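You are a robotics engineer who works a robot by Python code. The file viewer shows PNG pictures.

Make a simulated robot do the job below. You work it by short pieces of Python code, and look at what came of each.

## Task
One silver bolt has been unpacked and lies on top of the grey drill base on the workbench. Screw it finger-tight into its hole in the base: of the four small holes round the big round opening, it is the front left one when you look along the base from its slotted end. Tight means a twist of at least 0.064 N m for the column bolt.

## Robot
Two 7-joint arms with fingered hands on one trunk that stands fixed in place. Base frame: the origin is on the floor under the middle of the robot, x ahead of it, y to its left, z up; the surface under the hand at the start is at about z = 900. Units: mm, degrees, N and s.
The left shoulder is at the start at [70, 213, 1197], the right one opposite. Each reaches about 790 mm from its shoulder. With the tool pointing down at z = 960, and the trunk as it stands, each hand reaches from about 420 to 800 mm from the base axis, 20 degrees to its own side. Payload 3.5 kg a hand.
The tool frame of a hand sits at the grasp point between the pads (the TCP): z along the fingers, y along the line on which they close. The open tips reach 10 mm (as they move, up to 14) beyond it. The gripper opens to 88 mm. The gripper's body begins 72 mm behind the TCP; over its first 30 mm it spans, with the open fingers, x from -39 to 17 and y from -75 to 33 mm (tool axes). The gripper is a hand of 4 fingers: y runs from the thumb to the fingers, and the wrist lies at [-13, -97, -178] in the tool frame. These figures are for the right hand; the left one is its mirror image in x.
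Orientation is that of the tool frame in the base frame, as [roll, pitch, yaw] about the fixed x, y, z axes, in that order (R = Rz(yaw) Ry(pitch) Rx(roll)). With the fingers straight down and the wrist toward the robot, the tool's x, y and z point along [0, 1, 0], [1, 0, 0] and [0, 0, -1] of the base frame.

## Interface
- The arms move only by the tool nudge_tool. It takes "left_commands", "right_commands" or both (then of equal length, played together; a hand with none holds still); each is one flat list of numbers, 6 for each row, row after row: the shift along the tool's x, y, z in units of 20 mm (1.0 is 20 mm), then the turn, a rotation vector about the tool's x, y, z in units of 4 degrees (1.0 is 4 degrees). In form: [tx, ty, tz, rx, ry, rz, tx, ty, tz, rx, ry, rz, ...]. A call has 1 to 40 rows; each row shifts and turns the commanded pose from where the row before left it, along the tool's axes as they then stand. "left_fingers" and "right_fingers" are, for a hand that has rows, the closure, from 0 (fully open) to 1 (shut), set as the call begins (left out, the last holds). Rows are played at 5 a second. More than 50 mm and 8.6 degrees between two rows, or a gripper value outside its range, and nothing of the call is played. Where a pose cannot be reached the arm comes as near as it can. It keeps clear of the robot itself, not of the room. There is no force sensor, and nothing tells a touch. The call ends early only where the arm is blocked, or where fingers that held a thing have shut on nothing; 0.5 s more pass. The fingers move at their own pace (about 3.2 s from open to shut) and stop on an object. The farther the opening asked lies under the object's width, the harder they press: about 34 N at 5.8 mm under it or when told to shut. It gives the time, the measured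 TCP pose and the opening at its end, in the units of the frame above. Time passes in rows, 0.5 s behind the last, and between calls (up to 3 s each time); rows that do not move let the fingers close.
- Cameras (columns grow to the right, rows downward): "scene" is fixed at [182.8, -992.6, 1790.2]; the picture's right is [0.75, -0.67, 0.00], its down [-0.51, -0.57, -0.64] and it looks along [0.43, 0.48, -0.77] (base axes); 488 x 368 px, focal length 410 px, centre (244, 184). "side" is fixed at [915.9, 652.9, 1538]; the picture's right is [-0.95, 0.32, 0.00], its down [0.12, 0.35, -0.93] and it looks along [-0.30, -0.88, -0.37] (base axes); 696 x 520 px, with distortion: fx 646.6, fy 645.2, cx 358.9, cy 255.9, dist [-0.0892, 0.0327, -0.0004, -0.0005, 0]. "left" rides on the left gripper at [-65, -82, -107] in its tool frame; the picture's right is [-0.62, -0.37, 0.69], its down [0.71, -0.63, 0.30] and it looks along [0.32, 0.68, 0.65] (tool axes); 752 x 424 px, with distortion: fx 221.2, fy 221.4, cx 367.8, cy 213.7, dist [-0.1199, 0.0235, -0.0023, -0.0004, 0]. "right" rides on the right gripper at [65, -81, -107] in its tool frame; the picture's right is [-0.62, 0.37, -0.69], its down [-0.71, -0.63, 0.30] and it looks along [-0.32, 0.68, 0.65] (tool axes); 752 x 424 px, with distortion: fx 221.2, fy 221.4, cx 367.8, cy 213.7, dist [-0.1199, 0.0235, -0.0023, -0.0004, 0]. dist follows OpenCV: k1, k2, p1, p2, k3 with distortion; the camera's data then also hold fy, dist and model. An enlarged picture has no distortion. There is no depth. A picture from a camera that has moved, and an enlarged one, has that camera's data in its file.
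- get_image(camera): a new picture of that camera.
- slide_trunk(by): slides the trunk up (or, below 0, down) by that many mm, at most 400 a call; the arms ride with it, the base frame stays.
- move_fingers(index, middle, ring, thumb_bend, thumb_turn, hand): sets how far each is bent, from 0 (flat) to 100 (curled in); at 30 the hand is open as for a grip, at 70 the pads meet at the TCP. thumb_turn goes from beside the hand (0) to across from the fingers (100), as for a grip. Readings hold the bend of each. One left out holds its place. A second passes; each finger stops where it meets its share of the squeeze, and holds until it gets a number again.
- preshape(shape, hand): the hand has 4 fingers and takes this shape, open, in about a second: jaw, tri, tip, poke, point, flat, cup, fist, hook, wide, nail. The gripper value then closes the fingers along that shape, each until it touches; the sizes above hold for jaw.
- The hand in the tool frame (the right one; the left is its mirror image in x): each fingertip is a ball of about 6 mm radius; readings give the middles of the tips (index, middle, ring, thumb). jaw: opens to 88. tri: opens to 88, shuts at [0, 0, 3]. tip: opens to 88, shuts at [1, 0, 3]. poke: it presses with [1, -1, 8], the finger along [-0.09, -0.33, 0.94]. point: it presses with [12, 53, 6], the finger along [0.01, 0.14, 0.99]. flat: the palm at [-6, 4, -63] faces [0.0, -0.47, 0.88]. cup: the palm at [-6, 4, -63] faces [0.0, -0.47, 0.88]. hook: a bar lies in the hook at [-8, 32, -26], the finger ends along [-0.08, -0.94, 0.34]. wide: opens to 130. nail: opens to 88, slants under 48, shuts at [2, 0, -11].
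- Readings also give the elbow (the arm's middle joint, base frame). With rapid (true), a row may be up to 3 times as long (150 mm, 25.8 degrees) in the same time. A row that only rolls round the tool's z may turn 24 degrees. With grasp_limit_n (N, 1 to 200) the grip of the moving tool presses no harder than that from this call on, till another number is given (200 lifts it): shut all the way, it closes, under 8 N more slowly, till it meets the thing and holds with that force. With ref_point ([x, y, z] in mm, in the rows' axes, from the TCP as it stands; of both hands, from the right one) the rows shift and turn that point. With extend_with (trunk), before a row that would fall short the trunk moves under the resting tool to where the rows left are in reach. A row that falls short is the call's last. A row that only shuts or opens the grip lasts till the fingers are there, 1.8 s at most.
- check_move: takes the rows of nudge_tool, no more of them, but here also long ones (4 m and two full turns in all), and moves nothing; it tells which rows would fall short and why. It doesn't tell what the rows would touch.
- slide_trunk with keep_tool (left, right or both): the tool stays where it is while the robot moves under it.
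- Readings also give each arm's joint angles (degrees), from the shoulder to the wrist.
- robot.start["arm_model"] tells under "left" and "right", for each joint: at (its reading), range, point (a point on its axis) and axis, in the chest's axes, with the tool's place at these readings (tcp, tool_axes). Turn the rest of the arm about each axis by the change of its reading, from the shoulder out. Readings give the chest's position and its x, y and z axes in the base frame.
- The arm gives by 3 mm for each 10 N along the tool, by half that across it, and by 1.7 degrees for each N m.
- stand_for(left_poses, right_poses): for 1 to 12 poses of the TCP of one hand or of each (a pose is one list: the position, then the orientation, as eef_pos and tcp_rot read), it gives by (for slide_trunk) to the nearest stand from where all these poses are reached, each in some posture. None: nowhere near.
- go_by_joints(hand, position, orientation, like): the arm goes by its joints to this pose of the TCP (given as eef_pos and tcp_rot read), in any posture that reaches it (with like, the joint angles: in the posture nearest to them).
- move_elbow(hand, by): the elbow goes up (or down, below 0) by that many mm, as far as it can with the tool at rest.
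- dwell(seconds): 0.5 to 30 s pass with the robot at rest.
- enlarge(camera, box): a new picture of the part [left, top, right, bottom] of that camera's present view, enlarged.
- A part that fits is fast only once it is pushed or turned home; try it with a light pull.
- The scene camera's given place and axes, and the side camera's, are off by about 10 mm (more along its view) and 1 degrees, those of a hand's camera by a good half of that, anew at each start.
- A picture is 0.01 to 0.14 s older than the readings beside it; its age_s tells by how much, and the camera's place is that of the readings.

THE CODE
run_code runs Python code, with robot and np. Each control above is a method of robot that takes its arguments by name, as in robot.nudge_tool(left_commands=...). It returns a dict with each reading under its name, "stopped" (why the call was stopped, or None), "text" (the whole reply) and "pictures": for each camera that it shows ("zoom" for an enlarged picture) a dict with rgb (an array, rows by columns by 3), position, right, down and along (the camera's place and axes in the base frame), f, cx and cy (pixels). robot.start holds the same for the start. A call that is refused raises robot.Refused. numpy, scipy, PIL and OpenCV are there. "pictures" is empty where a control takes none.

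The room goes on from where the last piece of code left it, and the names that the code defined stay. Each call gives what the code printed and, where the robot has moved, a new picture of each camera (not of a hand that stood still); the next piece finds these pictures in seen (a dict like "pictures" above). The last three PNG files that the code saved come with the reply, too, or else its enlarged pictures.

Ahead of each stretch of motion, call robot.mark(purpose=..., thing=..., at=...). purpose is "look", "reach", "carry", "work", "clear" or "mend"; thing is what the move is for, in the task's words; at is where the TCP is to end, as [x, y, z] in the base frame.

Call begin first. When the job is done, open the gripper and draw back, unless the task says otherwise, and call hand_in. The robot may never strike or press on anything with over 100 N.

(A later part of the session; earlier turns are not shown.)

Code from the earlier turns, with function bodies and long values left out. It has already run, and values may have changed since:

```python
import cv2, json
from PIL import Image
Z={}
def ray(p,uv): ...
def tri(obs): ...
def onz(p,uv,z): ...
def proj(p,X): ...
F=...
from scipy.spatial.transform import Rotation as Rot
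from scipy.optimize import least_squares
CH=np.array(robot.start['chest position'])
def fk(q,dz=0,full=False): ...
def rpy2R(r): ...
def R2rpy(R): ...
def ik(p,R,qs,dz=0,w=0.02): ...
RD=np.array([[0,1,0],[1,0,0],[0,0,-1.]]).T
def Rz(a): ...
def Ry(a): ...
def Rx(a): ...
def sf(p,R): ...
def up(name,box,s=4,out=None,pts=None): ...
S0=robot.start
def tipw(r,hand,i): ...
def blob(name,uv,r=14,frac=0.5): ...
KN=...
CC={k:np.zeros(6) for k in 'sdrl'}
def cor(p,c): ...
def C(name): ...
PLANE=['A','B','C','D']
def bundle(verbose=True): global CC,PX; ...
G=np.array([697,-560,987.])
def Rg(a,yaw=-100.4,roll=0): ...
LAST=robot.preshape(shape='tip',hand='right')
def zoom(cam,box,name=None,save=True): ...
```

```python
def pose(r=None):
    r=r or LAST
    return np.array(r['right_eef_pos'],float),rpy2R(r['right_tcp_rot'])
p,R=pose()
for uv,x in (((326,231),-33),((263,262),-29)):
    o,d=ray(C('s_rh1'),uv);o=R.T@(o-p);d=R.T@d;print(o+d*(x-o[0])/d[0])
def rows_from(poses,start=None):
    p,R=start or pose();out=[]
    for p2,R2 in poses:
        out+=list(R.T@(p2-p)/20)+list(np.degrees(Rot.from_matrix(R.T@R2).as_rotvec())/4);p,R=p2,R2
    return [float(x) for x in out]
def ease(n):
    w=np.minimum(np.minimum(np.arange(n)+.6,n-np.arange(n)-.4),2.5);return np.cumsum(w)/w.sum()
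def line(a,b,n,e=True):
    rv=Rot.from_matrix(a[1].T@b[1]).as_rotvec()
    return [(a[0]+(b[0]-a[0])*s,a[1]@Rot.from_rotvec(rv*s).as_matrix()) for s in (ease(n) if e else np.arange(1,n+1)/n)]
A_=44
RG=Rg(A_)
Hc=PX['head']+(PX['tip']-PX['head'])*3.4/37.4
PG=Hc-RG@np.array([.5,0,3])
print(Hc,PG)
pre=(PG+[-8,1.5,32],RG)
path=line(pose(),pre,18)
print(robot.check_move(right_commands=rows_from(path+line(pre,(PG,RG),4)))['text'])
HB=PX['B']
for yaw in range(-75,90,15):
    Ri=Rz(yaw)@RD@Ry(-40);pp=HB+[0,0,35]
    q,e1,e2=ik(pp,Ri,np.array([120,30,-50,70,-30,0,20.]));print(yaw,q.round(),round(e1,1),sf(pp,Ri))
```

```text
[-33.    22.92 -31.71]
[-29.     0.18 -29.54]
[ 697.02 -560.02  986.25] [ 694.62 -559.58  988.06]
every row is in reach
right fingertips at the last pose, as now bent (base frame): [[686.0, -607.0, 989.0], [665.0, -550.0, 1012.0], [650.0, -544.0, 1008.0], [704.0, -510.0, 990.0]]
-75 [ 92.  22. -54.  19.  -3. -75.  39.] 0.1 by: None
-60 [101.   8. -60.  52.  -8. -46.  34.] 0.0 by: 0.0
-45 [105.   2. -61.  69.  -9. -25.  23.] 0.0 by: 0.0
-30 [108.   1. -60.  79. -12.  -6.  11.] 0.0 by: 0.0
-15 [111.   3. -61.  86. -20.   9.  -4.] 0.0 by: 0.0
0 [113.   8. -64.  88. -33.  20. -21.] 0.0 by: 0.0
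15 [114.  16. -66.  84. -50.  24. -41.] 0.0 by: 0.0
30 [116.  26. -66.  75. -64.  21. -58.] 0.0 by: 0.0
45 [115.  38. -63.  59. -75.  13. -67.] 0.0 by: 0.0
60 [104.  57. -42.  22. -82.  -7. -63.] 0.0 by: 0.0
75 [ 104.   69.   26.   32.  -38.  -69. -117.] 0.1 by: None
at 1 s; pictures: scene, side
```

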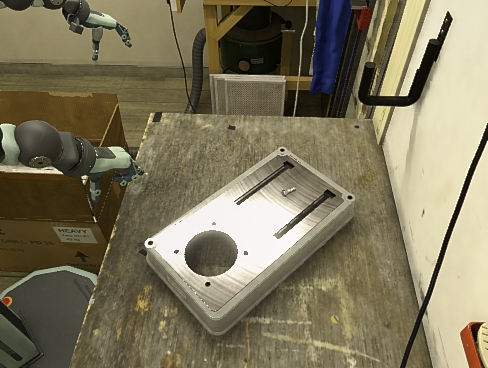

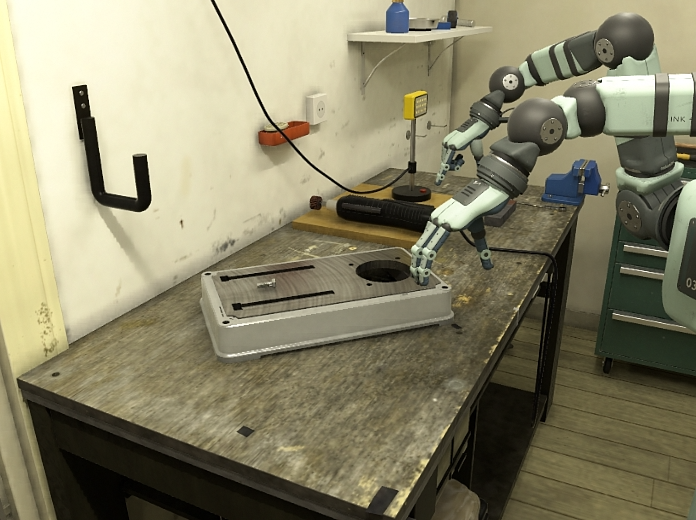

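```python
LOG=[]
def brief(r):
    print('t',r['time'],'stopped',r['stopped'],'pos',r['right_eef_pos'],'rot',r['right_tcp_rot'],'w',r['right_gripper_width'])
    print('  tips',r['right_fingertips'],'bend',r['right_bend'],'q',r['right_joint angles'],'chest',r['chest position'])
CMD=pose()
def go(path,fingers=None,quiet=False,**kw):
    global LAST,CMD
    a=dict(right_commands=rows_from(path,CMD),**kw)
    if fingers is not None: a['right_fingers']=float(fingers)
    LAST=robot.nudge_tool(**a);CMD=path[-1];LOG.append((CMD,LAST))
    p,R=pose()
    if not quiet or LAST['stopped']:
        brief(LAST);print('  err',p-CMD[0],np.degrees(Rot.from_matrix(R@CMD[1].T).as_rotvec()))
    return LAST
def zat(cam,X,name,w=None,save=True):
    if cam=='right':
        p,R=pose();b=dict(Z['r_0']);p0,R0_=pose(S0)
        b['position']=p+R@R0_.T@(b['position']-p0)
        for k in('right','down','along'): b[k]=R@R0_.T@b[k]
        w=w or 126;h=w*424/752
    else:
        b=Z['s_0' if cam=='scene' else 'd_0'];w=w or (81 if cam=='scene' else 116);h=w*.75
    u,v=proj(cor(b,CC[name[0]]),X)
    z=zoom(cam,[u-w/2,v-h/2,u+w/2,v+h/2],name,save);z['read']=LAST;return z
robot.mark(purpose='reach',thing='silver bolt',at=[float(x) for x in PG])
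r=go(path,0.6);print(r['text'])
m=Hc+[0,0,20]
zat('scene',m,'s_2');zat('side',m,'d_2');zat('right',Hc+[0,0,10],'r_2',220);
```

```text
t 5.6 stopped None pos [686.8, -557.1, 1023.4] rot [179.8, -44.0, -9.9] w 34.4
  tips [[-0.2, 24.3, 2.8], [-7.7, -3.0, -38.7], [-21.6, -5.8, -46.2], [-0.1, -23.7, 2.6]] bend [53.0, 93.0, 95.0, 55.0, 100.0] q [108.0, 9.3, -32.7, 54.6, 10.4, -14.1, 100.6] chest [5.7, -1.0, 1195.9]
  err [0.18 0.98 3.34] [-0.14  0.03  0.36]
time: 5.6
left_eef_pos: [560.2, -33.7, 1212.6]
left_tcp_rot: [-179.9, -0.1, 90.1]
left_gripper_width: 87.7
left_shape: jaw
left_bend: [30.0, 30.0, 30.0, 30.0, 97.0]
left_fingertips: [[-4.9, 49.2, 1.2], [9.7, 49.8, 3.0], [22.3, 49.8, 0.3], [0.6, -50.2, 1.1]]
left_joint angles: [152.0, -12.9, 39.4, 74.1, 39.2, -37.1, 3.1]
left_elbow: [224.2, 129.1, 1438.9]
right_eef_pos: [686.8, -557.1, 1023.4]
right_tcp_rot: [179.8, -44.0, -9.9]
right_gripper_width: 34.4
right_shape: tip
right_bend: [53.0, 93.0, 95.0, 55.0, 100.0]
right_fingertips: [[-0.2, 24.3, 2.8], [-7.7, -3.0, -38.7], [-21.6, -5.8, -46.2], [-0.1, -23.7, 2.6]]
right_joint angles: [108.0, 9.3, -32.7, 54.6, 10.4, -14.1, 100.6]
right_elbow: [353.0, -275.5, 1264.6]
right joints allow a turn about the tool's z of: [30.0, -130.0]
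trunk travel left (down, up): [-760.0, 80.0]
chest position: [5.7, -1.0, 1195.9]
chest axes: [[1.0, 0.0, -0.0036], [0.0, 1.0, 0.0015], [0.0036, -0.0015, 1.0]]
at 6 s; pictures: scene, right, side, s_2.png, d_2.png, r_2.png
```

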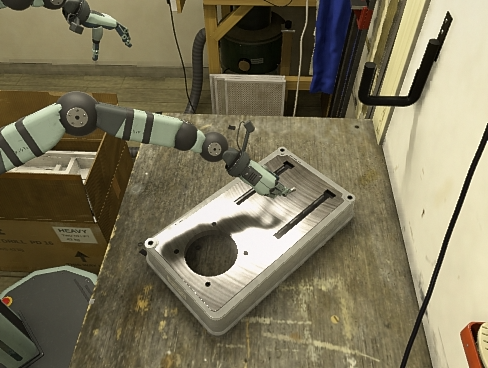

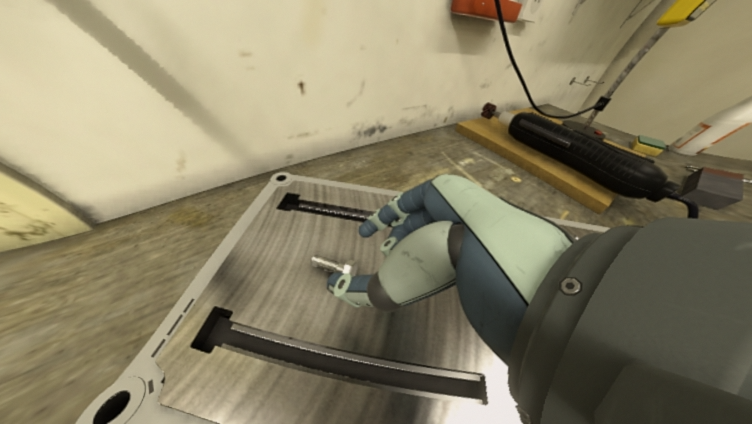

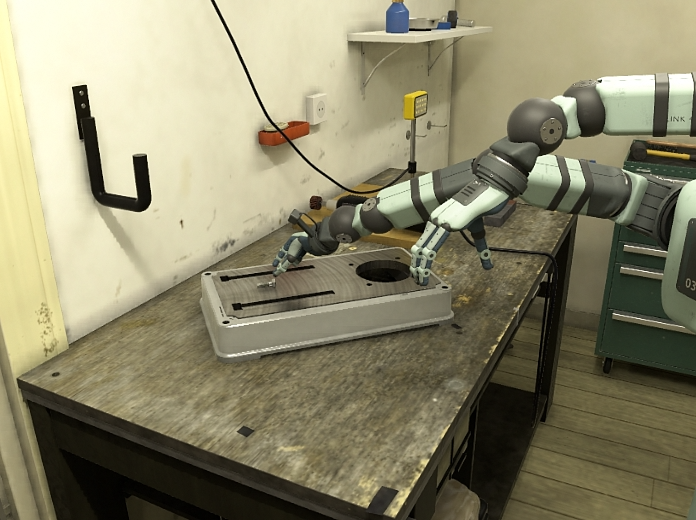

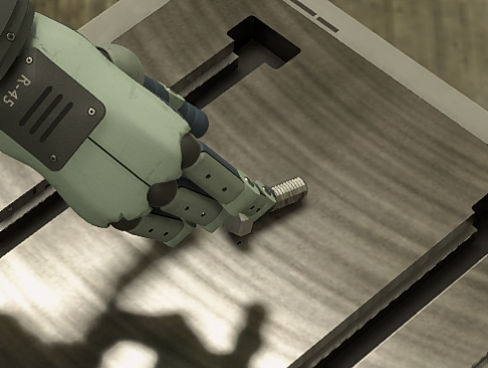

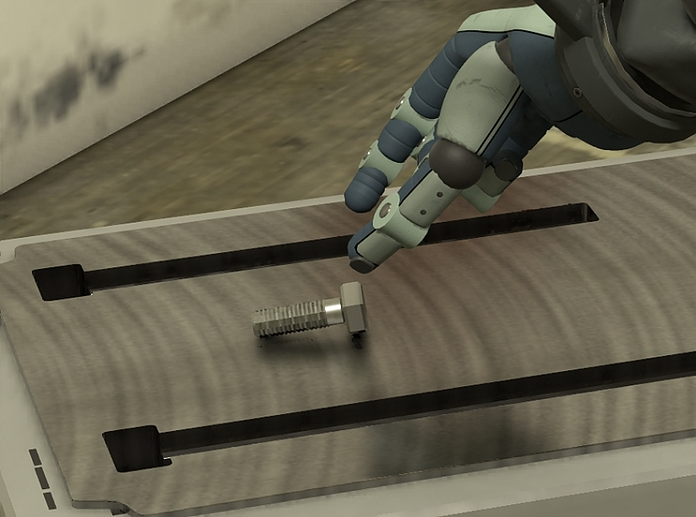

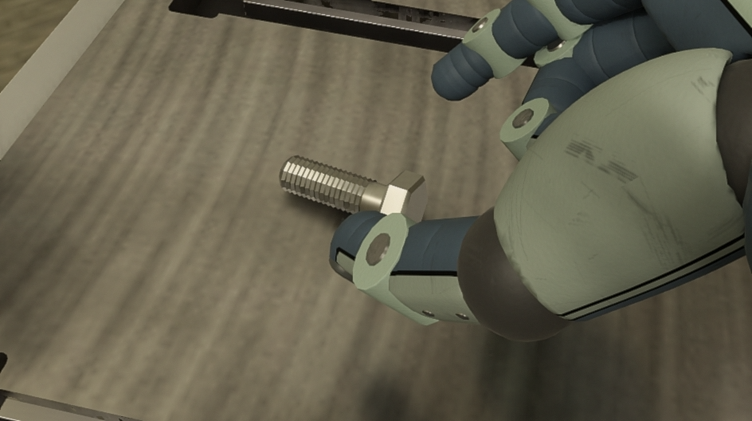

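```python
Z['r_2full']=seen['right']
def circ(c,ax,r,n=36):
    ax=ax/np.linalg.norm(ax);u=np.cross(ax,[0,0,1.]) if abs(ax[2])<.9 else np.cross(ax,[0,1.,0]);u/=np.linalg.norm(u);v=np.cross(ax,u)
    return [c+r*(np.cos(t)*u+np.sin(t)*v) for t in np.linspace(0,2*np.pi,n+1)]
def bolt_lines(h,ax,u,L=37.,HH=7.,RC=9.8):
    ax=ax/np.linalg.norm(ax);u=u-ax*(u@ax);u/=np.linalg.norm(u);v=np.cross(ax,u)
    hexp=[RC*(np.cos(t)*u+np.sin(t)*v) for t in np.radians(np.arange(0,361,60))]
    ls=[[h+x for x in hexp],[h+ax*HH+x for x in hexp]]+[[h+x,h+ax*HH+x] for x in hexp[:6]]
    ls+=[circ(h+ax*L,ax,5),circ(h+ax*(L+HH)/2,ax,5),[h,h+ax*L]]
    return ls
def overlay(name,lines=(),r=None,ctr=None,half=(110,90),s=3,tips=(0,3)):
    p=C(name);r=r or Z[name].get('read')
    u,v=proj(p,ctr).round().astype(int);box=(u-half[0],v-half[1],u+half[0],v+half[1])
    a=up(name,box,s).copy()
    def dr(l,col):
        q=np.array([(proj(p,x)-box[:2]+.5)*s for x in l]).round().astype(np.int32);cv2.polylines(a,[q],False,col,1,cv2.LINE_AA)
    for l in lines: dr(l,(255,0,0))
    if r is not None:
        for i in tips:
            c=tipw(r,'right',i);dr(circ(c,c-p['position'],6.5),(0,255,255))
    return a
def save(ims,fn):
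    Image.fromarray(np.hstack(ims)).save(fn)
bl=bolt_lines(PX['head'],PX['tip']-PX['head'],np.array([0,0,1.]))
save([overlay(n,bl,ctr=Hc+[8,0,20],half=(100,115),s=3) for n in('s_2','d_2','r_2')],'o.png')
zat('right',PX['K3'],'r_2k3');zat('right',PX['K2']+[-20,-15,0],'r_2k2',200);
print(proj(C('r_2k3'),PX['K3']),proj(C('r_2k2'),PX['K2']))
```

```text
Traceback (most recent call last):
  File "code12", line 27, in <module>
    zat('right',PX['K3'],'r_2k3');zat('right',PX['K2']+[-20,-15,0],'r_2k2',200);
                                  ~~~^^^^^^^^^^^^^^^^^^^^^^^^^^^^^^^^^^^^^^^^^^
  File "code11", line 25, in zat
    z=zoom(cam,[u-w/2,v-h/2,u+w/2,v+h/2],name,save);z['read']=LAST;return z
  File "code9", line 6, in zoom
    r=robot.enlarge(camera=cam,box=[int(round(b)) for b in box])
Refused: 449 is not a number from 0 to 424
at 6 s; pictures: o.png, r_2k3.png
```

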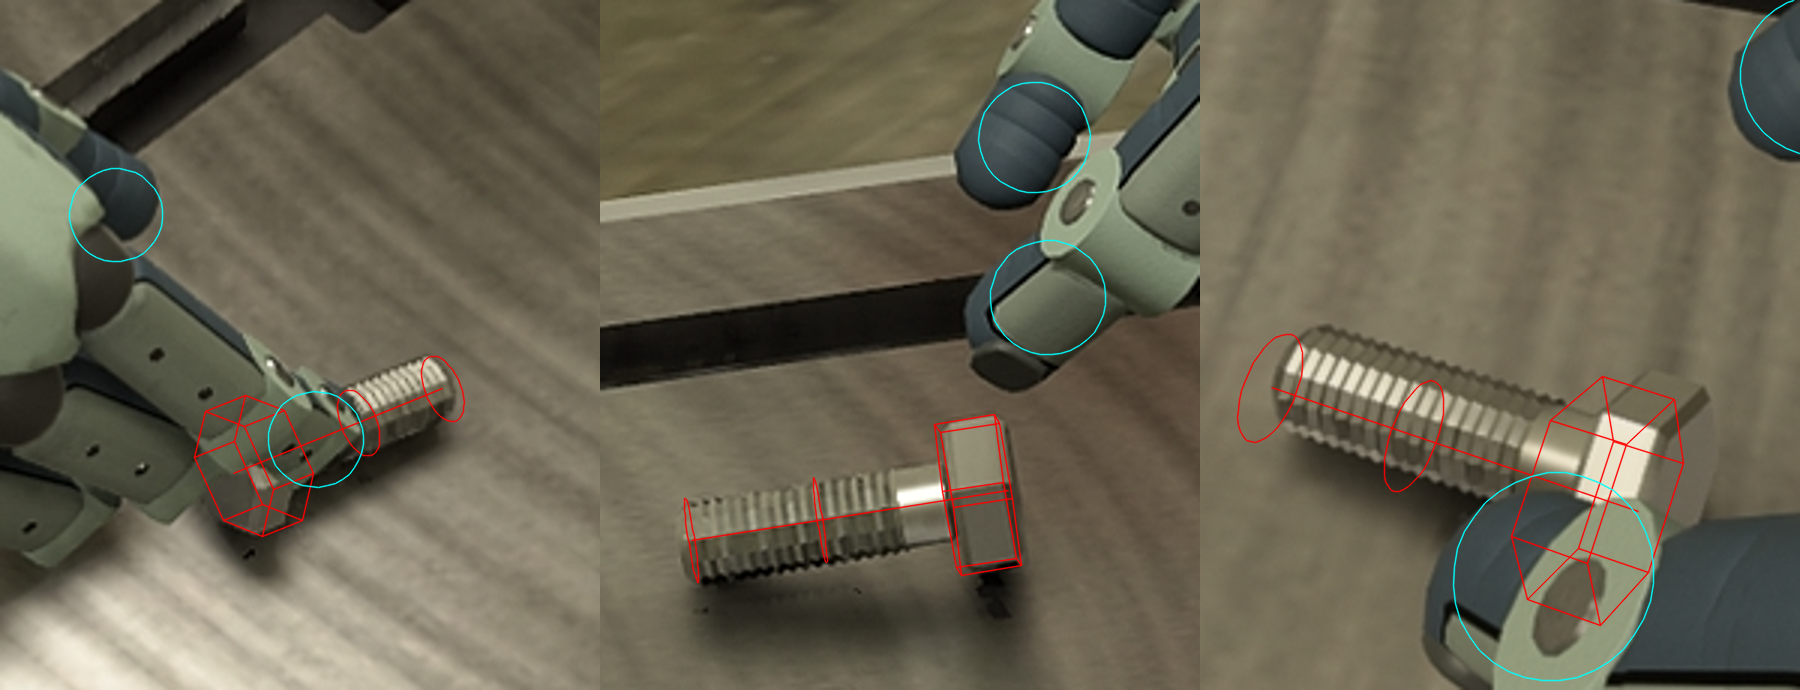

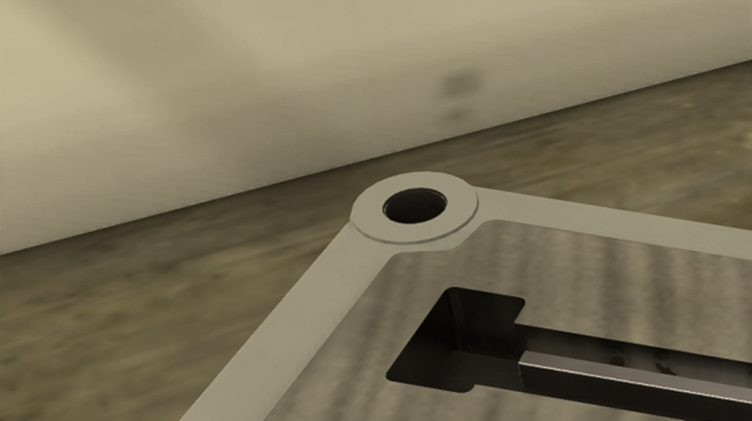

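```python
r=robot.get_image(camera='right');print(r['text']);print([k for k in r])
def tool_from_cam(pc):
    b=Z['r_0'];p0,R0_=pose(S0)
    A0=np.array([b['right'],b['down'],b['along']]).T;A=np.array([pc['right'],pc['down'],pc['along']]).T
    R=A@np.linalg.inv(R0_.T@A0);return np.array(pc['position'])-R@R0_.T@(b['position']-p0),R
p,R=tool_from_cam(r['pictures']['right']);print(p,R2rpy(R))
p,R=fk(np.array(LAST['right_joint angles']));print(p+np.array(LAST['chest position'])-CH,R2rpy(R))
zoom('right',[50,300,270,424],'r_2k2');zoom('right',[400,320,584,424],'r_2s');
zoom('scene',[285,165,366,226],'s_k3')
print(proj(C('r_2k3'),PX['K3']),proj(C('r_2k2'),PX['K2']))
```

```text
taken
['stopped', 'text', 'taken', 'pictures']
[ 687.37 -556.09 1022.4 ] [179.94 -44.12 -10.1 ]
[ 685.86 -554.55 1025.56] [179.8  -44.35 -10.  ]
[395.08 213.41] [170.26 393.1 ]
at 6 s; pictures: r_2k2.png, r_2s.png, s_k3.png
```

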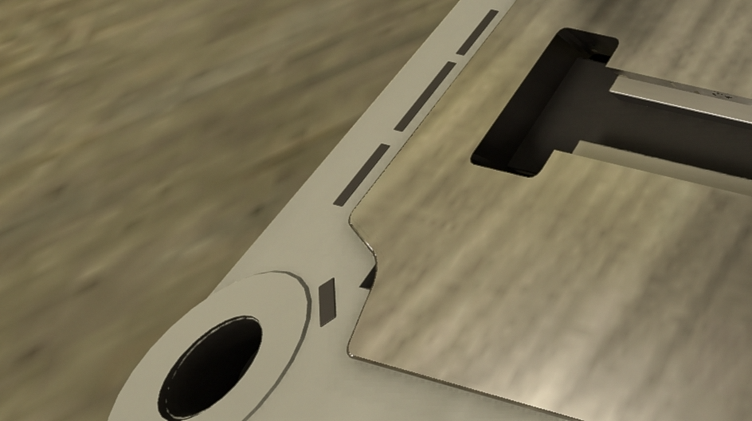

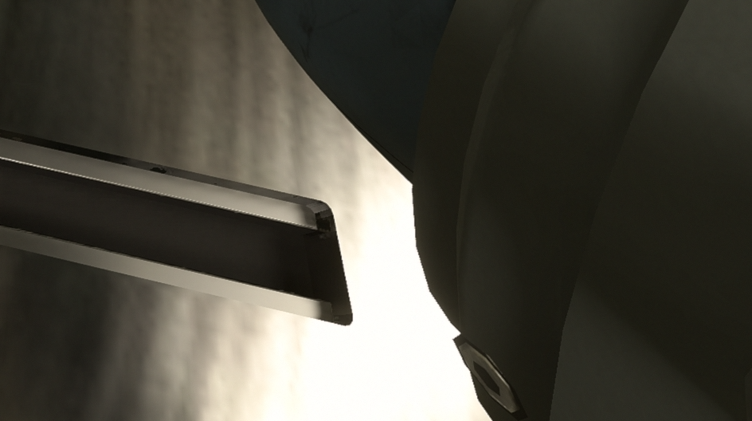

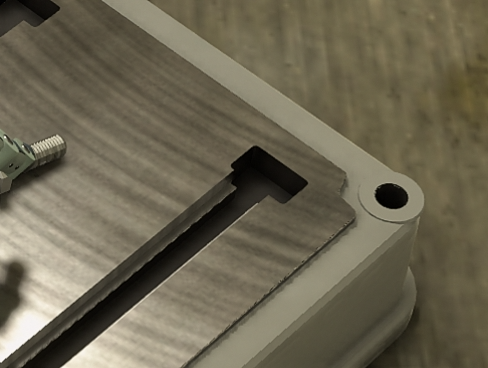

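```python
p0_,R0_=pose(S0);b=Z['r_0'];MA=R0_.T@np.array([b['right'],b['down'],b['along']]).T
U,_,Vt=np.linalg.svd(MA);MA=U@Vt;MP=R0_.T@(b['position']-p0_)
ST={0:S0,2:LAST};SD={0:np.zeros(6),2:np.zeros(6)}
SN={n:0 for n in('r_0','r_base','r_f','d_rh','s_rh')};SN.update({n:2 for n in('r_2','r_2k2','r_2k3','r_2s','d_2','s_2')})
def tpose(s,d=None):
    p,R=pose(ST[s]);d=SD[s] if d is None else d
    return p+d[:3],Rot.from_rotvec(np.radians(d[3:])).as_matrix()@R
def C(name,cc=None,sd=None):
    cc=cc or CC;sd=sd or SD;q=dict(Z[name])
    if name[0]=='r':
        p,R=tpose(SN[name],sd[SN[name]]);q['position']=p+R@MP;q['right'],q['down'],q['along']=(R@MA).T
    return cor(q,cc[name[0]])
def ttip(s,i,d=None):
    p,R=tpose(s,d);return p+R@np.array(ST[s]['right_fingertips'][i])
KL=[k for k in KN if k[0] in('d_lh','s_lh')]
KT=[('d_rh',(173,437),0),('s_rh',(396,233),2),('s_rh',(115,349),3),('r_f',(362,90),0),('r_f',(383,115),1),('r_f',(235,355),3),
('d_2',(361,196),0),('d_2',(364.5,252),3),('r_2',(455,77),0),('r_2',(361,246),3),('s_2',(195,122),3)]
F['K2'].append(('r_2k2',(212,368)));F['K3']+=[('r_2k3',(415,205.5)),('s_k3',(391.5,196))]
F['tip'].append(('r_2',(288,173)))
F['n1']=[('r_2k2',(565,26)),('d_2',(101,431)),('s_bolt',(275,39))]
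F['n2']=[('r_2k2',(622,38)),('d_2',(157,424.5)),('s_bolt',(249,59))]
F['n3']=[('r_2k2',(467,165)),('d_2',(118,473)),('s_bolt',(224,3))]
F['n4']=[('r_2k2',(537,179)),('d_2',(173,465)),('s_bolt',(198,22))]
F['f1']=[('r_2k3',(449,286)),('d_2',(31,270)),('s_k3',(309,183))]
F['f2']=[('r_2k3',(528,297)),('d_2',(81,264)),('s_k3',(284,205))]
F['f3']=[('r_2k3',(384,380)),('d_2',(43,301.5)),('s_k3',(257,145))]
F['f4']=[('r_2k3',(470,393)),('d_2',(93,295)),('s_k3',(230,166))]
PLANE=['A','B','C','D','n1','n2','n3','n4','f1','f2','f3','f4']
def bundle(verbose=True):
    global CC,PX,SD
    keys=list(F);sk=sorted({SN[n] for k in F for n,_ in F[k] if n[0]=='r'}|{SN[n] for n,_,_ in KT})
    X0=np.concatenate([tri([(C(n),uv) for n,uv in F[k]])[0] for k in keys]);o=24+6*len(sk)
    def un(x): return {k:x[6*i:6*i+6] for i,k in enumerate('sdrl')},{k:x[24+6*i:30+6*i] for i,k in enumerate(sk)},{k:x[o+3*i:o+3+3*i] for i,k in enumerate(keys)}
    def f(x,rep=False):
        cc,sd,P=un(x);r=[];cache={}
        def cam(n):
            if n not in cache: cache[n]=C(n,cc,sd)
            return cache[n]
        for k in 'sd': r+=list(cc[k]/[7,7,12,.7,.7,.7])
        for k in 'rl': r+=list(cc[k]/[4,4,6,.4,.4,.4])
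        for k in sk: r+=list(sd[k]/[1.5,1.5,1.5,.3,.3,.3])
        for k in keys:
            for n,uv in F[k]:
                p=cam(n);d=np.linalg.norm(P[k]-p['position']);e=(proj(p,P[k])-uv)*d/p['f']
                s=np.hypot(0.7*d/p['f'],0.25 if n[0]!='l' else 2.5)
                r+=list(e/s)
                if rep: print(k,n,e,end=' | ')
            if rep: print(P[k])
        for n,uv,X,s in [(n,uv,X,2.) for n,uv,X in KL]+[(n,uv,ttip(SN[n],i,sd[SN[n]]),.6) for n,uv,i in KT]:
            p=cam(n);d=np.linalg.norm(X-p['position']);e=(proj(p,X)-uv)*d/p['f'];r+=list(e/s)
            if rep: print('kn',n,e)
        z=np.array([P[k][2] for k in PLANE]);r+=list((z-z.mean())/.2)
        z=np.array([P[k][2] for k in ('K1','K2','K3')]);r+=list((z-z.mean())/.2)
        return np.array(r)
    s=least_squares(f,np.r_[np.concatenate([CC[k] for k in 'sdrl']),np.concatenate([SD[k] for k in sk]),X0],loss='soft_l1',max_nfev=40)
    if verbose: f(s.x,True)
    CC,sd,PX=un(s.x);SD.update(sd);print(CC,sd)
bundle()
def overlay(name,lines=(),ctr=None,half=(100,100),s=3,tips=(0,3)):
    p=C(name)
    u,v=proj(p,ctr).round().astype(int);box=(u-half[0],v-half[1],u+half[0],v+half[1])
    a=up(name,box,s).copy()
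    def dr(l,col):
        q=np.array([(proj(p,x)-box[:2]+.5)*s for x in l]).round().astype(np.int32);cv2.polylines(a,[q],False,col,1,cv2.LINE_AA)
    for l in lines: dr(l,(255,0,0))
    for i in tips:
        c=ttip(SN[name],i);dr(circ(c,c-p['position'],6),(0,255,255))
    return a
bl=bolt_lines(PX['head'],PX['tip']-PX['head'],np.array([0,0,1.]))
save([overlay(n,bl,ctr=Hc+[8,0,20],half=(100,115),s=3) for n in('s_2','d_2','r_2')],'o.png')
```

```text
A s_hole [0.08 0.01] | A d_hole [ 0.09 -0.06] | A r_base [ 0.03 -0.3 ] | A r_f [ 0.07 -0.07] | [ 502.79 -509.62  978.71]
B s_hole [ 0.16 -0.04] | B d_hole [0.15 0.17] | B r_base [-0.2 -0.4] | B r_f [0.38 0.25] | [ 505.74 -623.41  978.76]
C s_hole [ 0.19 -0.  ] | C d_hole [0.14 0.11] | [ 391.75 -626.44  978.76]
D s_hole [-0.04 -0.05] | D r_base [ 0.05 -0.42] | D r_f [0.06 0.28] | [ 388.9  -512.57  978.73]
K1 s_base [1.   0.15] | K1 d_hole [-0.01 -0.09] | K1 r_base [-0.46 -0.14] | K1 r_f [-0.05  0.03] | [ 357.26 -450.96  976.38]
K2 s_base [ 0.28 -0.3 ] | K2 d_bolt [-0.04 -0.  ] | K2 r_base [-0.67  0.51] | K2 l_0 [ 0.43 -0.77] | K2 r_2k2 [0.02 0.03] | [ 809.8  -438.7   976.39]
head s_bolt [-0.72  0.23] | head d_bolt [-0.58 -0.12] | [ 690.86 -561.18  987.99]
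tip s_bolt [-0.47 -0.24] | tip d_bolt [-0.18  0.49] | tip r_2 [ 0.17 -0.52] | [ 727.53 -567.44  983.65]
M1 s_0 [ 1.89 -0.22] | M1 d_0 [0.58 0.18] | M1 r_0 [ 1.49 -0.31] | M1 l_0 [-0.31  1.34] | [ 819.38 -203.12  901.33]
K3 s_base [-0.38  0.04] | K3 d_0 [0.66 0.23] | K3 r_2k3 [-0.   -0.02] | K3 s_k3 [ 0.06 -0.03] | [ 816.11 -677.82  976.37]
n1 r_2k2 [-0.23  0.02] | n1 d_2 [0.43 0.16] | n1 s_bolt [0.51 0.56] | [ 788.94 -509.31  978.81]
n2 r_2k2 [0.2  0.76] | n2 d_2 [-0.69 -0.19] | n2 s_bolt [0.13 0.21] | [ 771.55 -509.45  978.79]
n3 r_2k2 [-0.05 -0.19] | n3 d_2 [0.21 0.16] | n3 s_bolt [-0.08 -0.29] | [ 788.42 -476.93  978.71]
n4 r_2k2 [-0.02  0.03] | n4 d_2 [-0.08 -0.17] | n4 s_bolt [-0.08  0.08] | [ 770.81 -477.8   978.7 ]
f1 r_2k3 [0.05 0.02] | f1 d_2 [0.1  0.13] | f1 s_k3 [ 0.2  -0.16] | [ 793.92 -650.66  978.75]
f2 r_2k3 [0.14 0.27] | f2 d_2 [-0.5  -0.24] | f2 s_k3 [-0.03  0.02] | [ 776.4  -651.42  978.76]
f3 r_2k3 [-0.06 -0.38] | f3 d_2 [0.16 0.07] | f3 s_k3 [-0.16 -0.15] | [ 793.4  -621.55  978.64]
f4 r_2k3 [-0.09  0.03] | f4 d_2 [ 0.12 -0.15] | f4 s_k3 [0.06 0.04] | [ 775.7  -621.92  978.71]
kn d_lh [0.08 0.32]
kn d_lh [0.32 0.36]
kn s_lh [-0.02 -1.44]
kn s_lh [-1.12 -1.33]
kn d_rh [-0.41  0.16]
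kn s_rh [0.13 1.23]
kn s_rh [-0.45 -1.65]
kn r_f [-0.41  0.43]
kn r_f [-0.91  0.13]
kn r_f [-0.04 -0.11]
kn d_2 [ 0.01 -0.03]
kn d_2 [ 0.31 -0.89]
kn r_2 [0.1  0.07]
kn r_2 [ 0.82 -0.13]
kn s_2 [-0.01  0.24]
{'s': array([ -1.18,  -2.56, -11.9 ,   0.85,  -0.51,   0.09]), 'd': array([-2.91, -0.65,  6.19, -0.35, -0.01, -0.01]), 'r': array([ 4.94, -1.5 , -4.49, -0.84, -0.18,  0.25]), 'l': array([ 0.37,  0.65, -3.95,  0.03,  0.12,  0.04])} {0: array([-1.06,  0.29,  0.95, -0.  , -0.34,  0.12]), 2: array([ 1.02,  1.26,  0.06,  0.03, -0.06, -0.11])}
at 6 s; pictures: o.png
```

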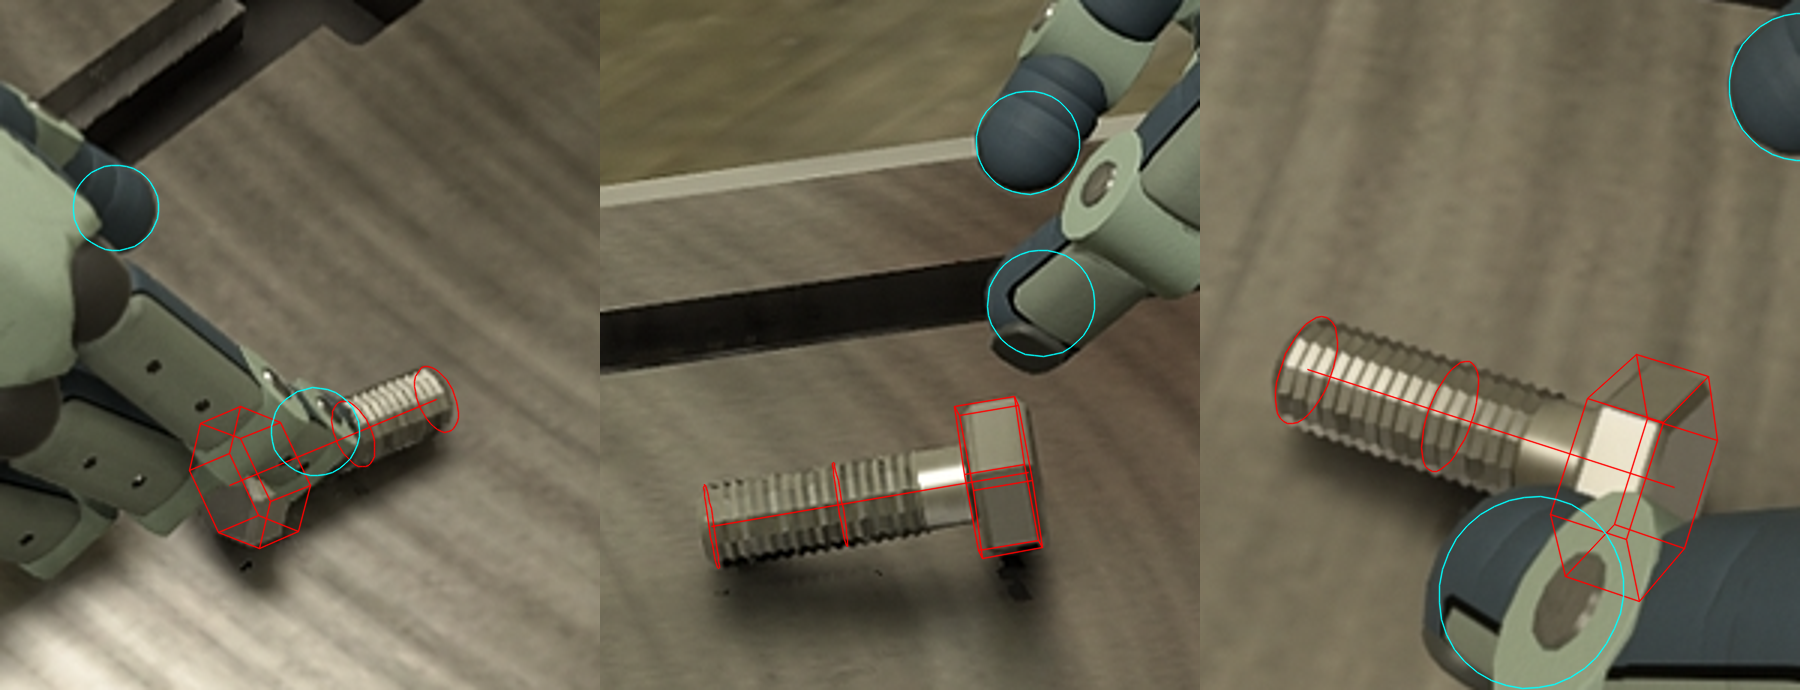

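```python
ax=PX['tip']-PX['head'];ax/=np.linalg.norm(ax);Hc=PX['head']+3.1*ax
print(np.degrees(np.arctan2(ax[1],ax[0])),np.degrees(np.arcsin(ax[2])))
p,R=tpose(2);d=Hc-(p+R@[0,0,3.]);print(d,R2rpy(R))
tgt=(CMD[0]+d,CMD[1])
robot.mark(purpose='reach',thing='silver bolt',at=[float(x) for x in pose()[0]+d])
go(line(CMD,tgt,5),0.69)
def station(s,X,w=150,prev=None):
    ST[s]=LAST;SD[s]=SD[prev if prev is not None else max(k for k in SD if k!=s)].copy()
    for cam,c in(('scene','s'),('side','d'),('right','r')):
        n=f'{c}_{s}';SN[n]=s;zat(cam,X,n,w if c=='r' else None,save=False)
station(3,Hc+ax*10,200)
save([overlay(n,bl,ctr=Hc+[8,0,5],half=(100,115),s=3) for n in('s_3','d_3','r_3')],'o.png')
save([Z['d_3']['rgb'].astype(np.uint8)],'o2.png')
```

```text
-9.68406971358903 -6.652632210678534
[  4.02  -5.49 -33.67] [179.86 -44.06 -10.04]
t 7.1 stopped None pos [690.0, -562.4, 989.2] rot [179.8, -44.0, -9.9] w 29.1
  tips [[-1.2, 19.6, 2.4], [-6.9, -3.0, -39.6], [-21.4, -6.0, -47.5], [-0.5, -21.4, 2.6]] bend [57.0, 93.0, 95.0, 57.0, 100.0] q [102.2, 11.3, -31.3, 49.0, 11.2, -14.0, 101.5] chest [5.8, -1.1, 1195.9]
  err [-0.64  1.16  2.81] [-0.14  0.03  0.36]
at 7 s; pictures: scene, right, side, o.png, o2.png
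```

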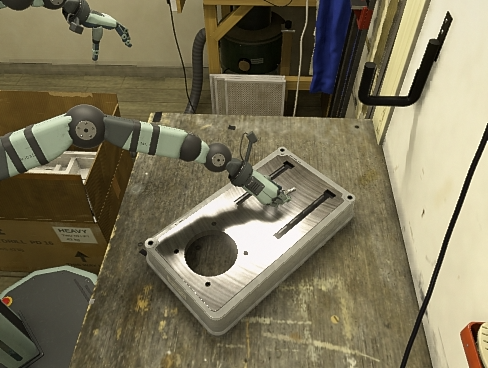

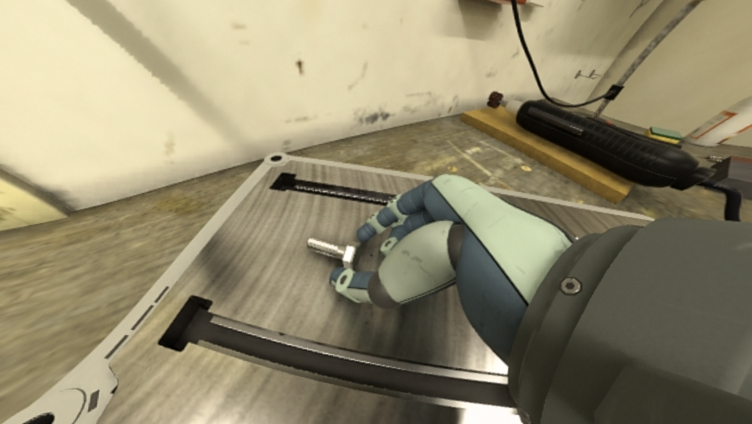

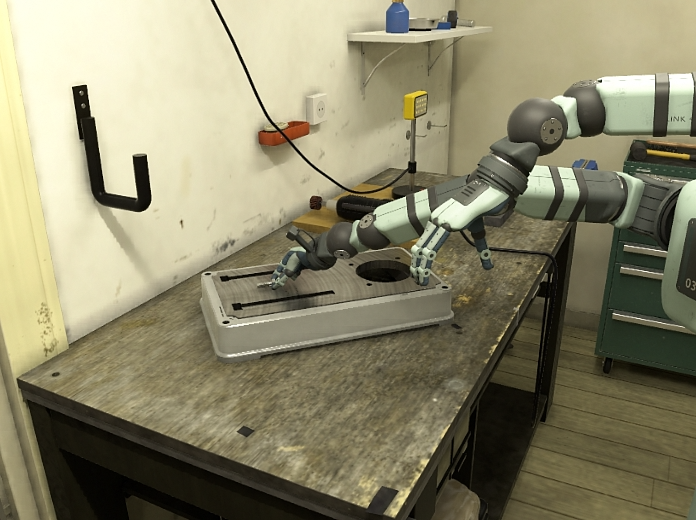

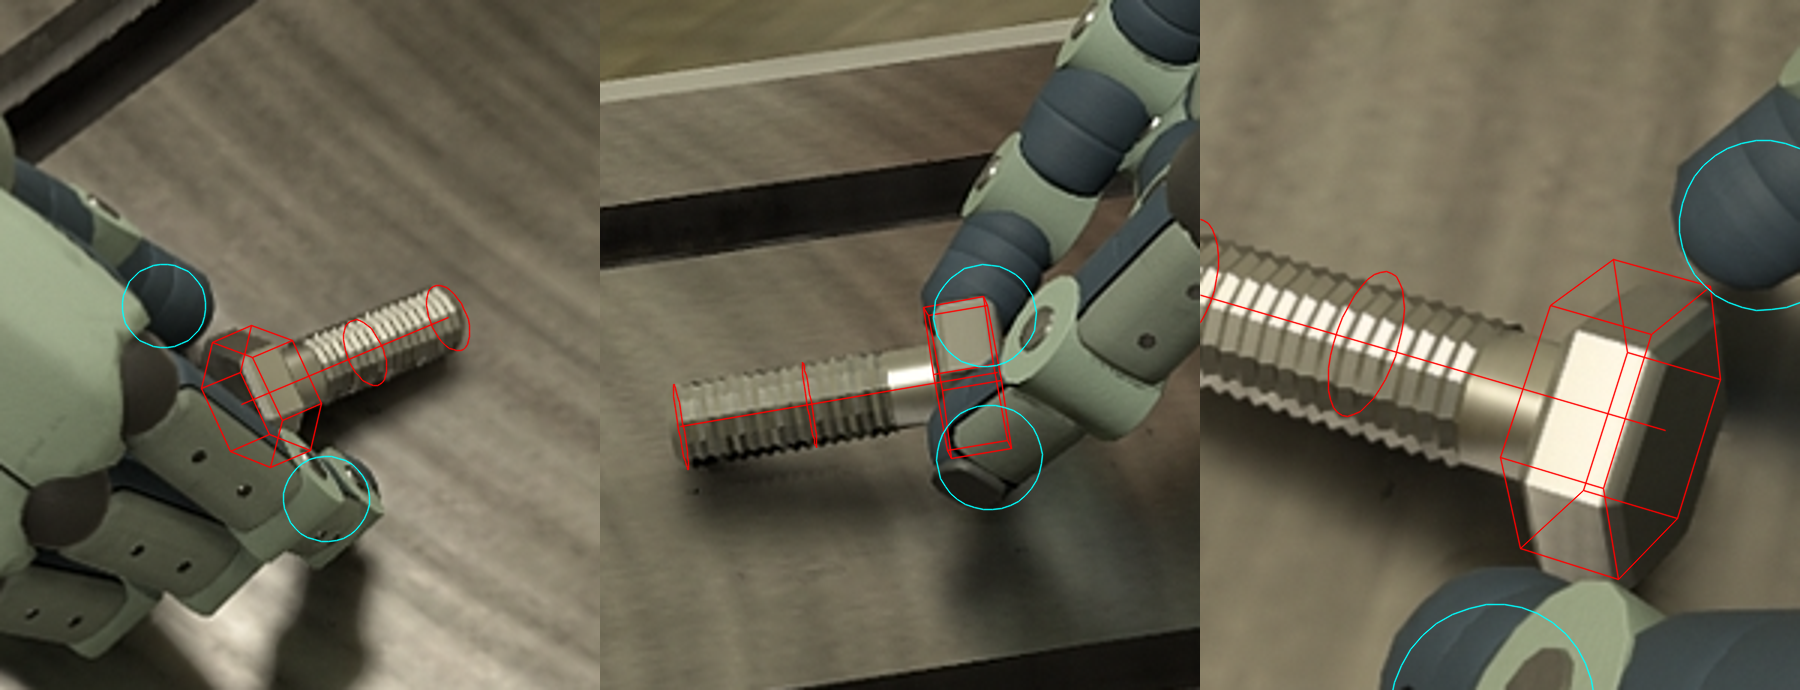

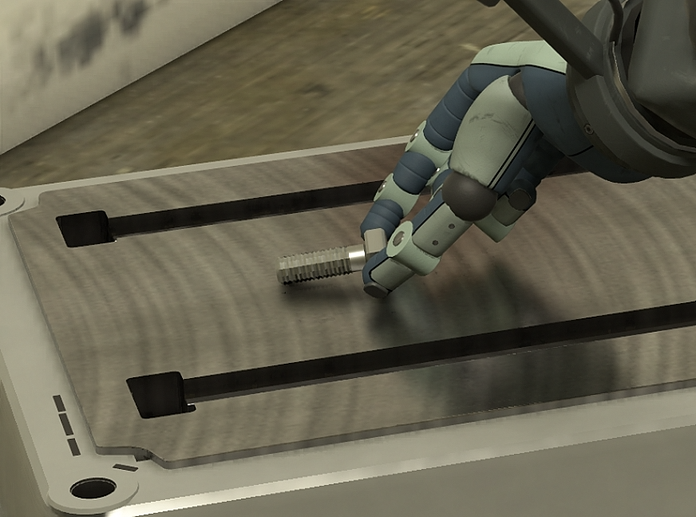

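```python
tgt=(CMD[0]+np.array([1.0,-.17,0]),CMD[1])
robot.mark(purpose='reach',thing='silver bolt',at=[691,-562.6,989])
go([tgt]*5,1.0,grasp_limit_n=12)
station(4,Hc+ax*10,200)
save([overlay(n,bl,ctr=Hc+[5,0,2],half=(100,115),s=3) for n in('s_4','d_4','r_4')],'o.png')
```

```text
t 9.0 stopped None pos [690.2, -563.9, 991.8] rot [179.7, -44.2, -10.0] w 15.5
  tips [[0.9, 10.9, 2.0], [-7.1, -3.5, -47.0], [-20.7, -5.7, -52.9], [1.1, -12.3, 2.3]] bend [66.0, 99.0, 100.0, 63.0, 100.0] q [102.0, 11.5, -31.4, 48.1, 11.2, -14.5, 101.4] chest [3.7, -0.7, 1195.9]
  err [-1.44 -0.17  5.41] [-0.25 -0.16  0.19]
at 9 s; pictures: scene, right, side, o.png
```

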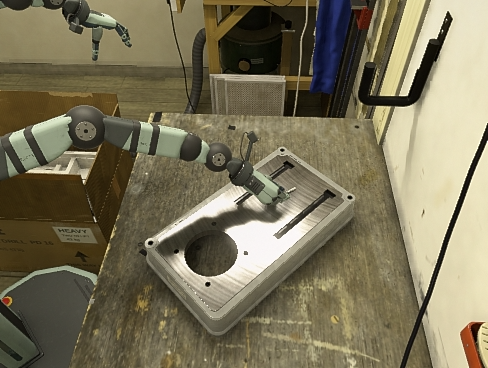

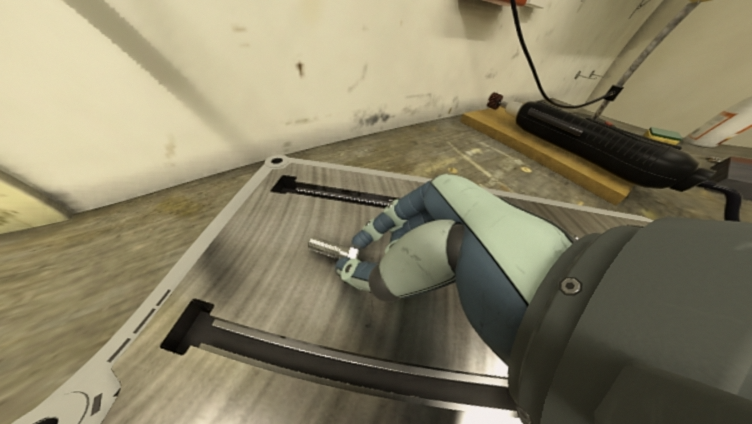

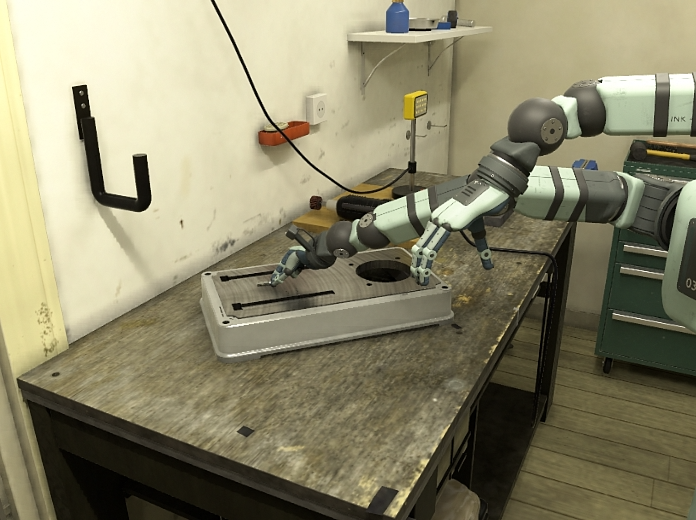

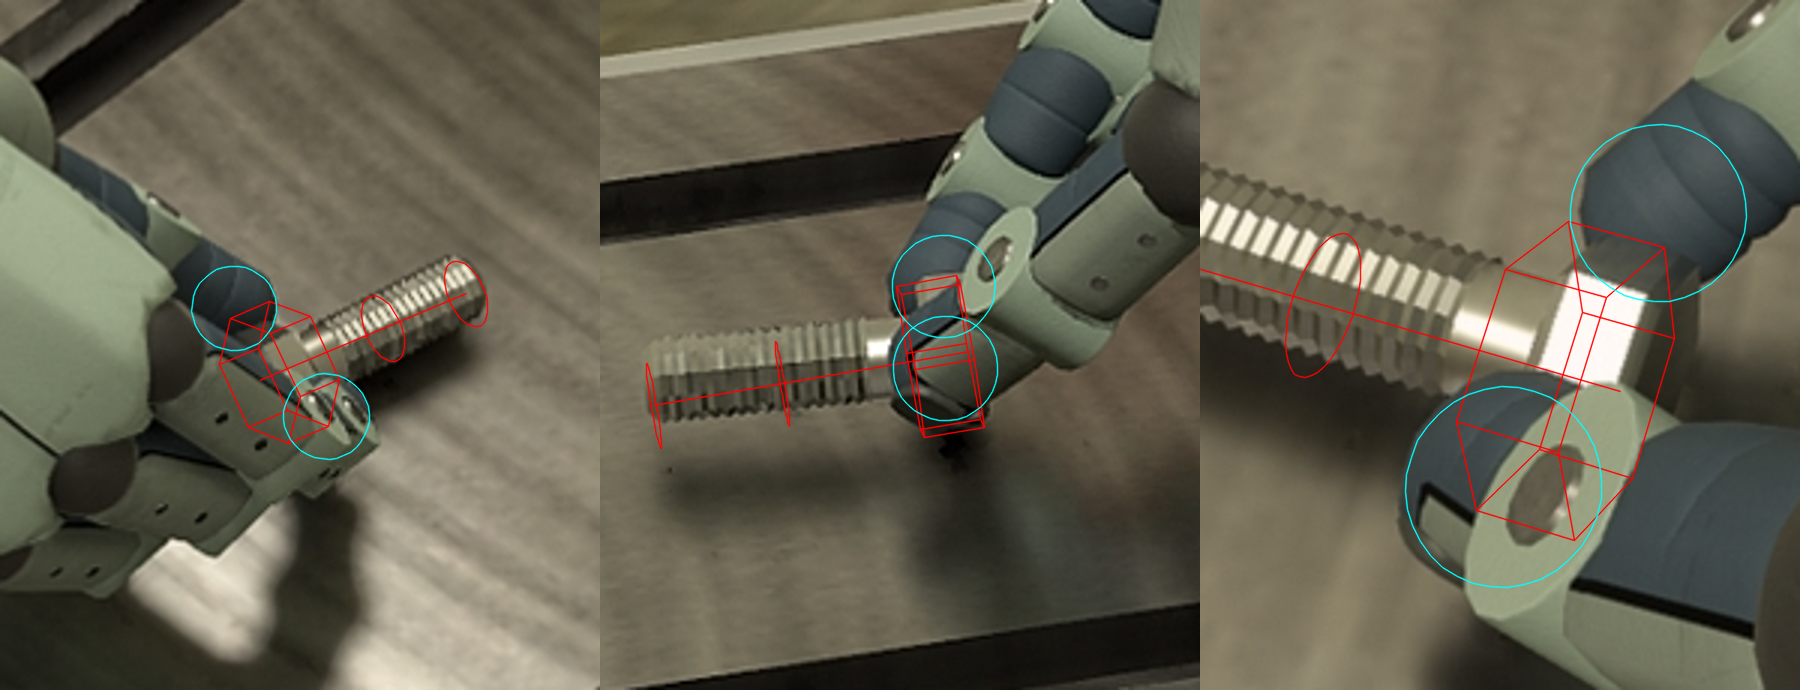

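```python
HB=PX['B'].copy();TT=42.5
RI=Rz(45)@RD@Ry(-TT)
hov=(HB+[0,0,10+33.8]-RI@[0.5,0,3]-[0,0,3],RI)
a=CMD;rv=Rot.from_matrix(a[1].T@RI).as_rotvec();print(np.degrees(np.linalg.norm(rv)))
n=26;path=[]
for s in ease(n):
    k=np.clip((s-.03)/.97,0,1)
    p=a[0]+(hov[0]-a[0])*k;p[2]=a[0][2]+(hov[0][2]-a[0][2])*(1-(1-s)**4)+25*np.sin(np.pi*s)
    path.append((p,a[1]@Rot.from_rotvec(rv*k).as_matrix()))
q=np.array(LAST['right_joint angles']);bt=np.array([np.sin(np.radians(TT)),0,np.cos(np.radians(TT))])
for p,R in path[::2]+path[-1:]:
    q,e1,e2=ik(p,R,q);print(p.round(),q.round(),round(e1,1),'tip',(p+R@(bt*36))[2].round(),'cam',(p+R@MP)[2].round(),'wrist',(p+R@[-13,-97,-178])[2].round(),'ring',(p+R@[-33,23,-25])[2].round())
print(robot.check_move(right_commands=rows_from(path,CMD))['text'])
```

```text
154.98126545281187
[ 692. -564.  989.] [100.  12. -31.  45.  11. -16. 102.] 0.0 tip 986.0 cam 1110.0 wrist 1108.0 ring 984.0
[ 682. -567. 1003.] [104.  10. -35.  53.   9.  -9.  97.] 0.0 tip 999.0 cam 1117.0 wrist 1117.0 ring 1001.0
[ 666. -572. 1017.] [107.   8. -41.  64.   4.   2.  88.] 0.0 tip 1011.0 cam 1119.0 wrist 1124.0 ring 1022.0
[ 650. -577. 1028.] [109.   6. -47.  71.  -2.  13.  78.] 0.0 tip 1019.0 cam 1116.0 wrist 1129.0 ring 1040.0
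[ 633. -582. 1037.] [109.   5. -53.  76.  -9.  23.  67.] 0.0 tip 1023.0 cam 1111.0 wrist 1134.0 ring 1056.0
[ 617. -587. 1042.] [107.   5. -60.  79. -18.  32.  56.] 0.0 tip 1025.0 cam 1103.0 wrist 1138.0 ring 1068.0
[ 601. -592. 1045.] [104.   6. -69.  80. -29.  41.  44.] 0.0 tip 1023.0 cam 1094.0 wrist 1142.0 ring 1077.0
[ 585. -597. 1045.] [ 99.   8. -78.  79. -41.  49.  32.] 0.0 tip 1020.0 cam 1085.0 wrist 1146.0 ring 1082.0
[ 569. -602. 1043.] [ 93.  11. -88.  77. -53.  58.  20.] 0.0 tip 1014.0 cam 1076.0 wrist 1149.0 ring 1084.0
[ 552. -607. 1040.] [ 86.  15. -99.  72. -64.  68.  10.] 0.0 tip 1008.0 cam 1068.0 wrist 1152.0 ring 1083.0
[ 536. -612. 1034.] [  78.   20. -110.   67.  -73.   79.    1.] 0.0 tip 1000.0 cam 1062.0 wrist 1156.0 ring 1078.0
[ 520. -617. 1028.] [  70.   24. -122.   65.  -75.   93.   -3.] 0.0 tip 993.0 cam 1058.0 wrist 1159.0 ring 1071.0
[ 507. -622. 1023.] [  64.   28. -129.   64.  -72.  101.   -5.] 0.0 tip 987.0 cam 1057.0 wrist 1162.0 ring 1064.0
[ 505. -622. 1022.] [  63.   28. -130.   64.  -72.  102.   -5.] 0.0 tip 986.0 cam 1057.0 wrist 1162.0 ring 1063.0
every row is in reach
right fingertips at the last pose, as now bent (base frame): [[512.0, -614.0, 1022.0], [483.0, -605.0, 1063.0], [485.0, -611.0, 1077.0], [496.0, -631.0, 1022.0]]
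at 9 s; pictures: scene, side
```

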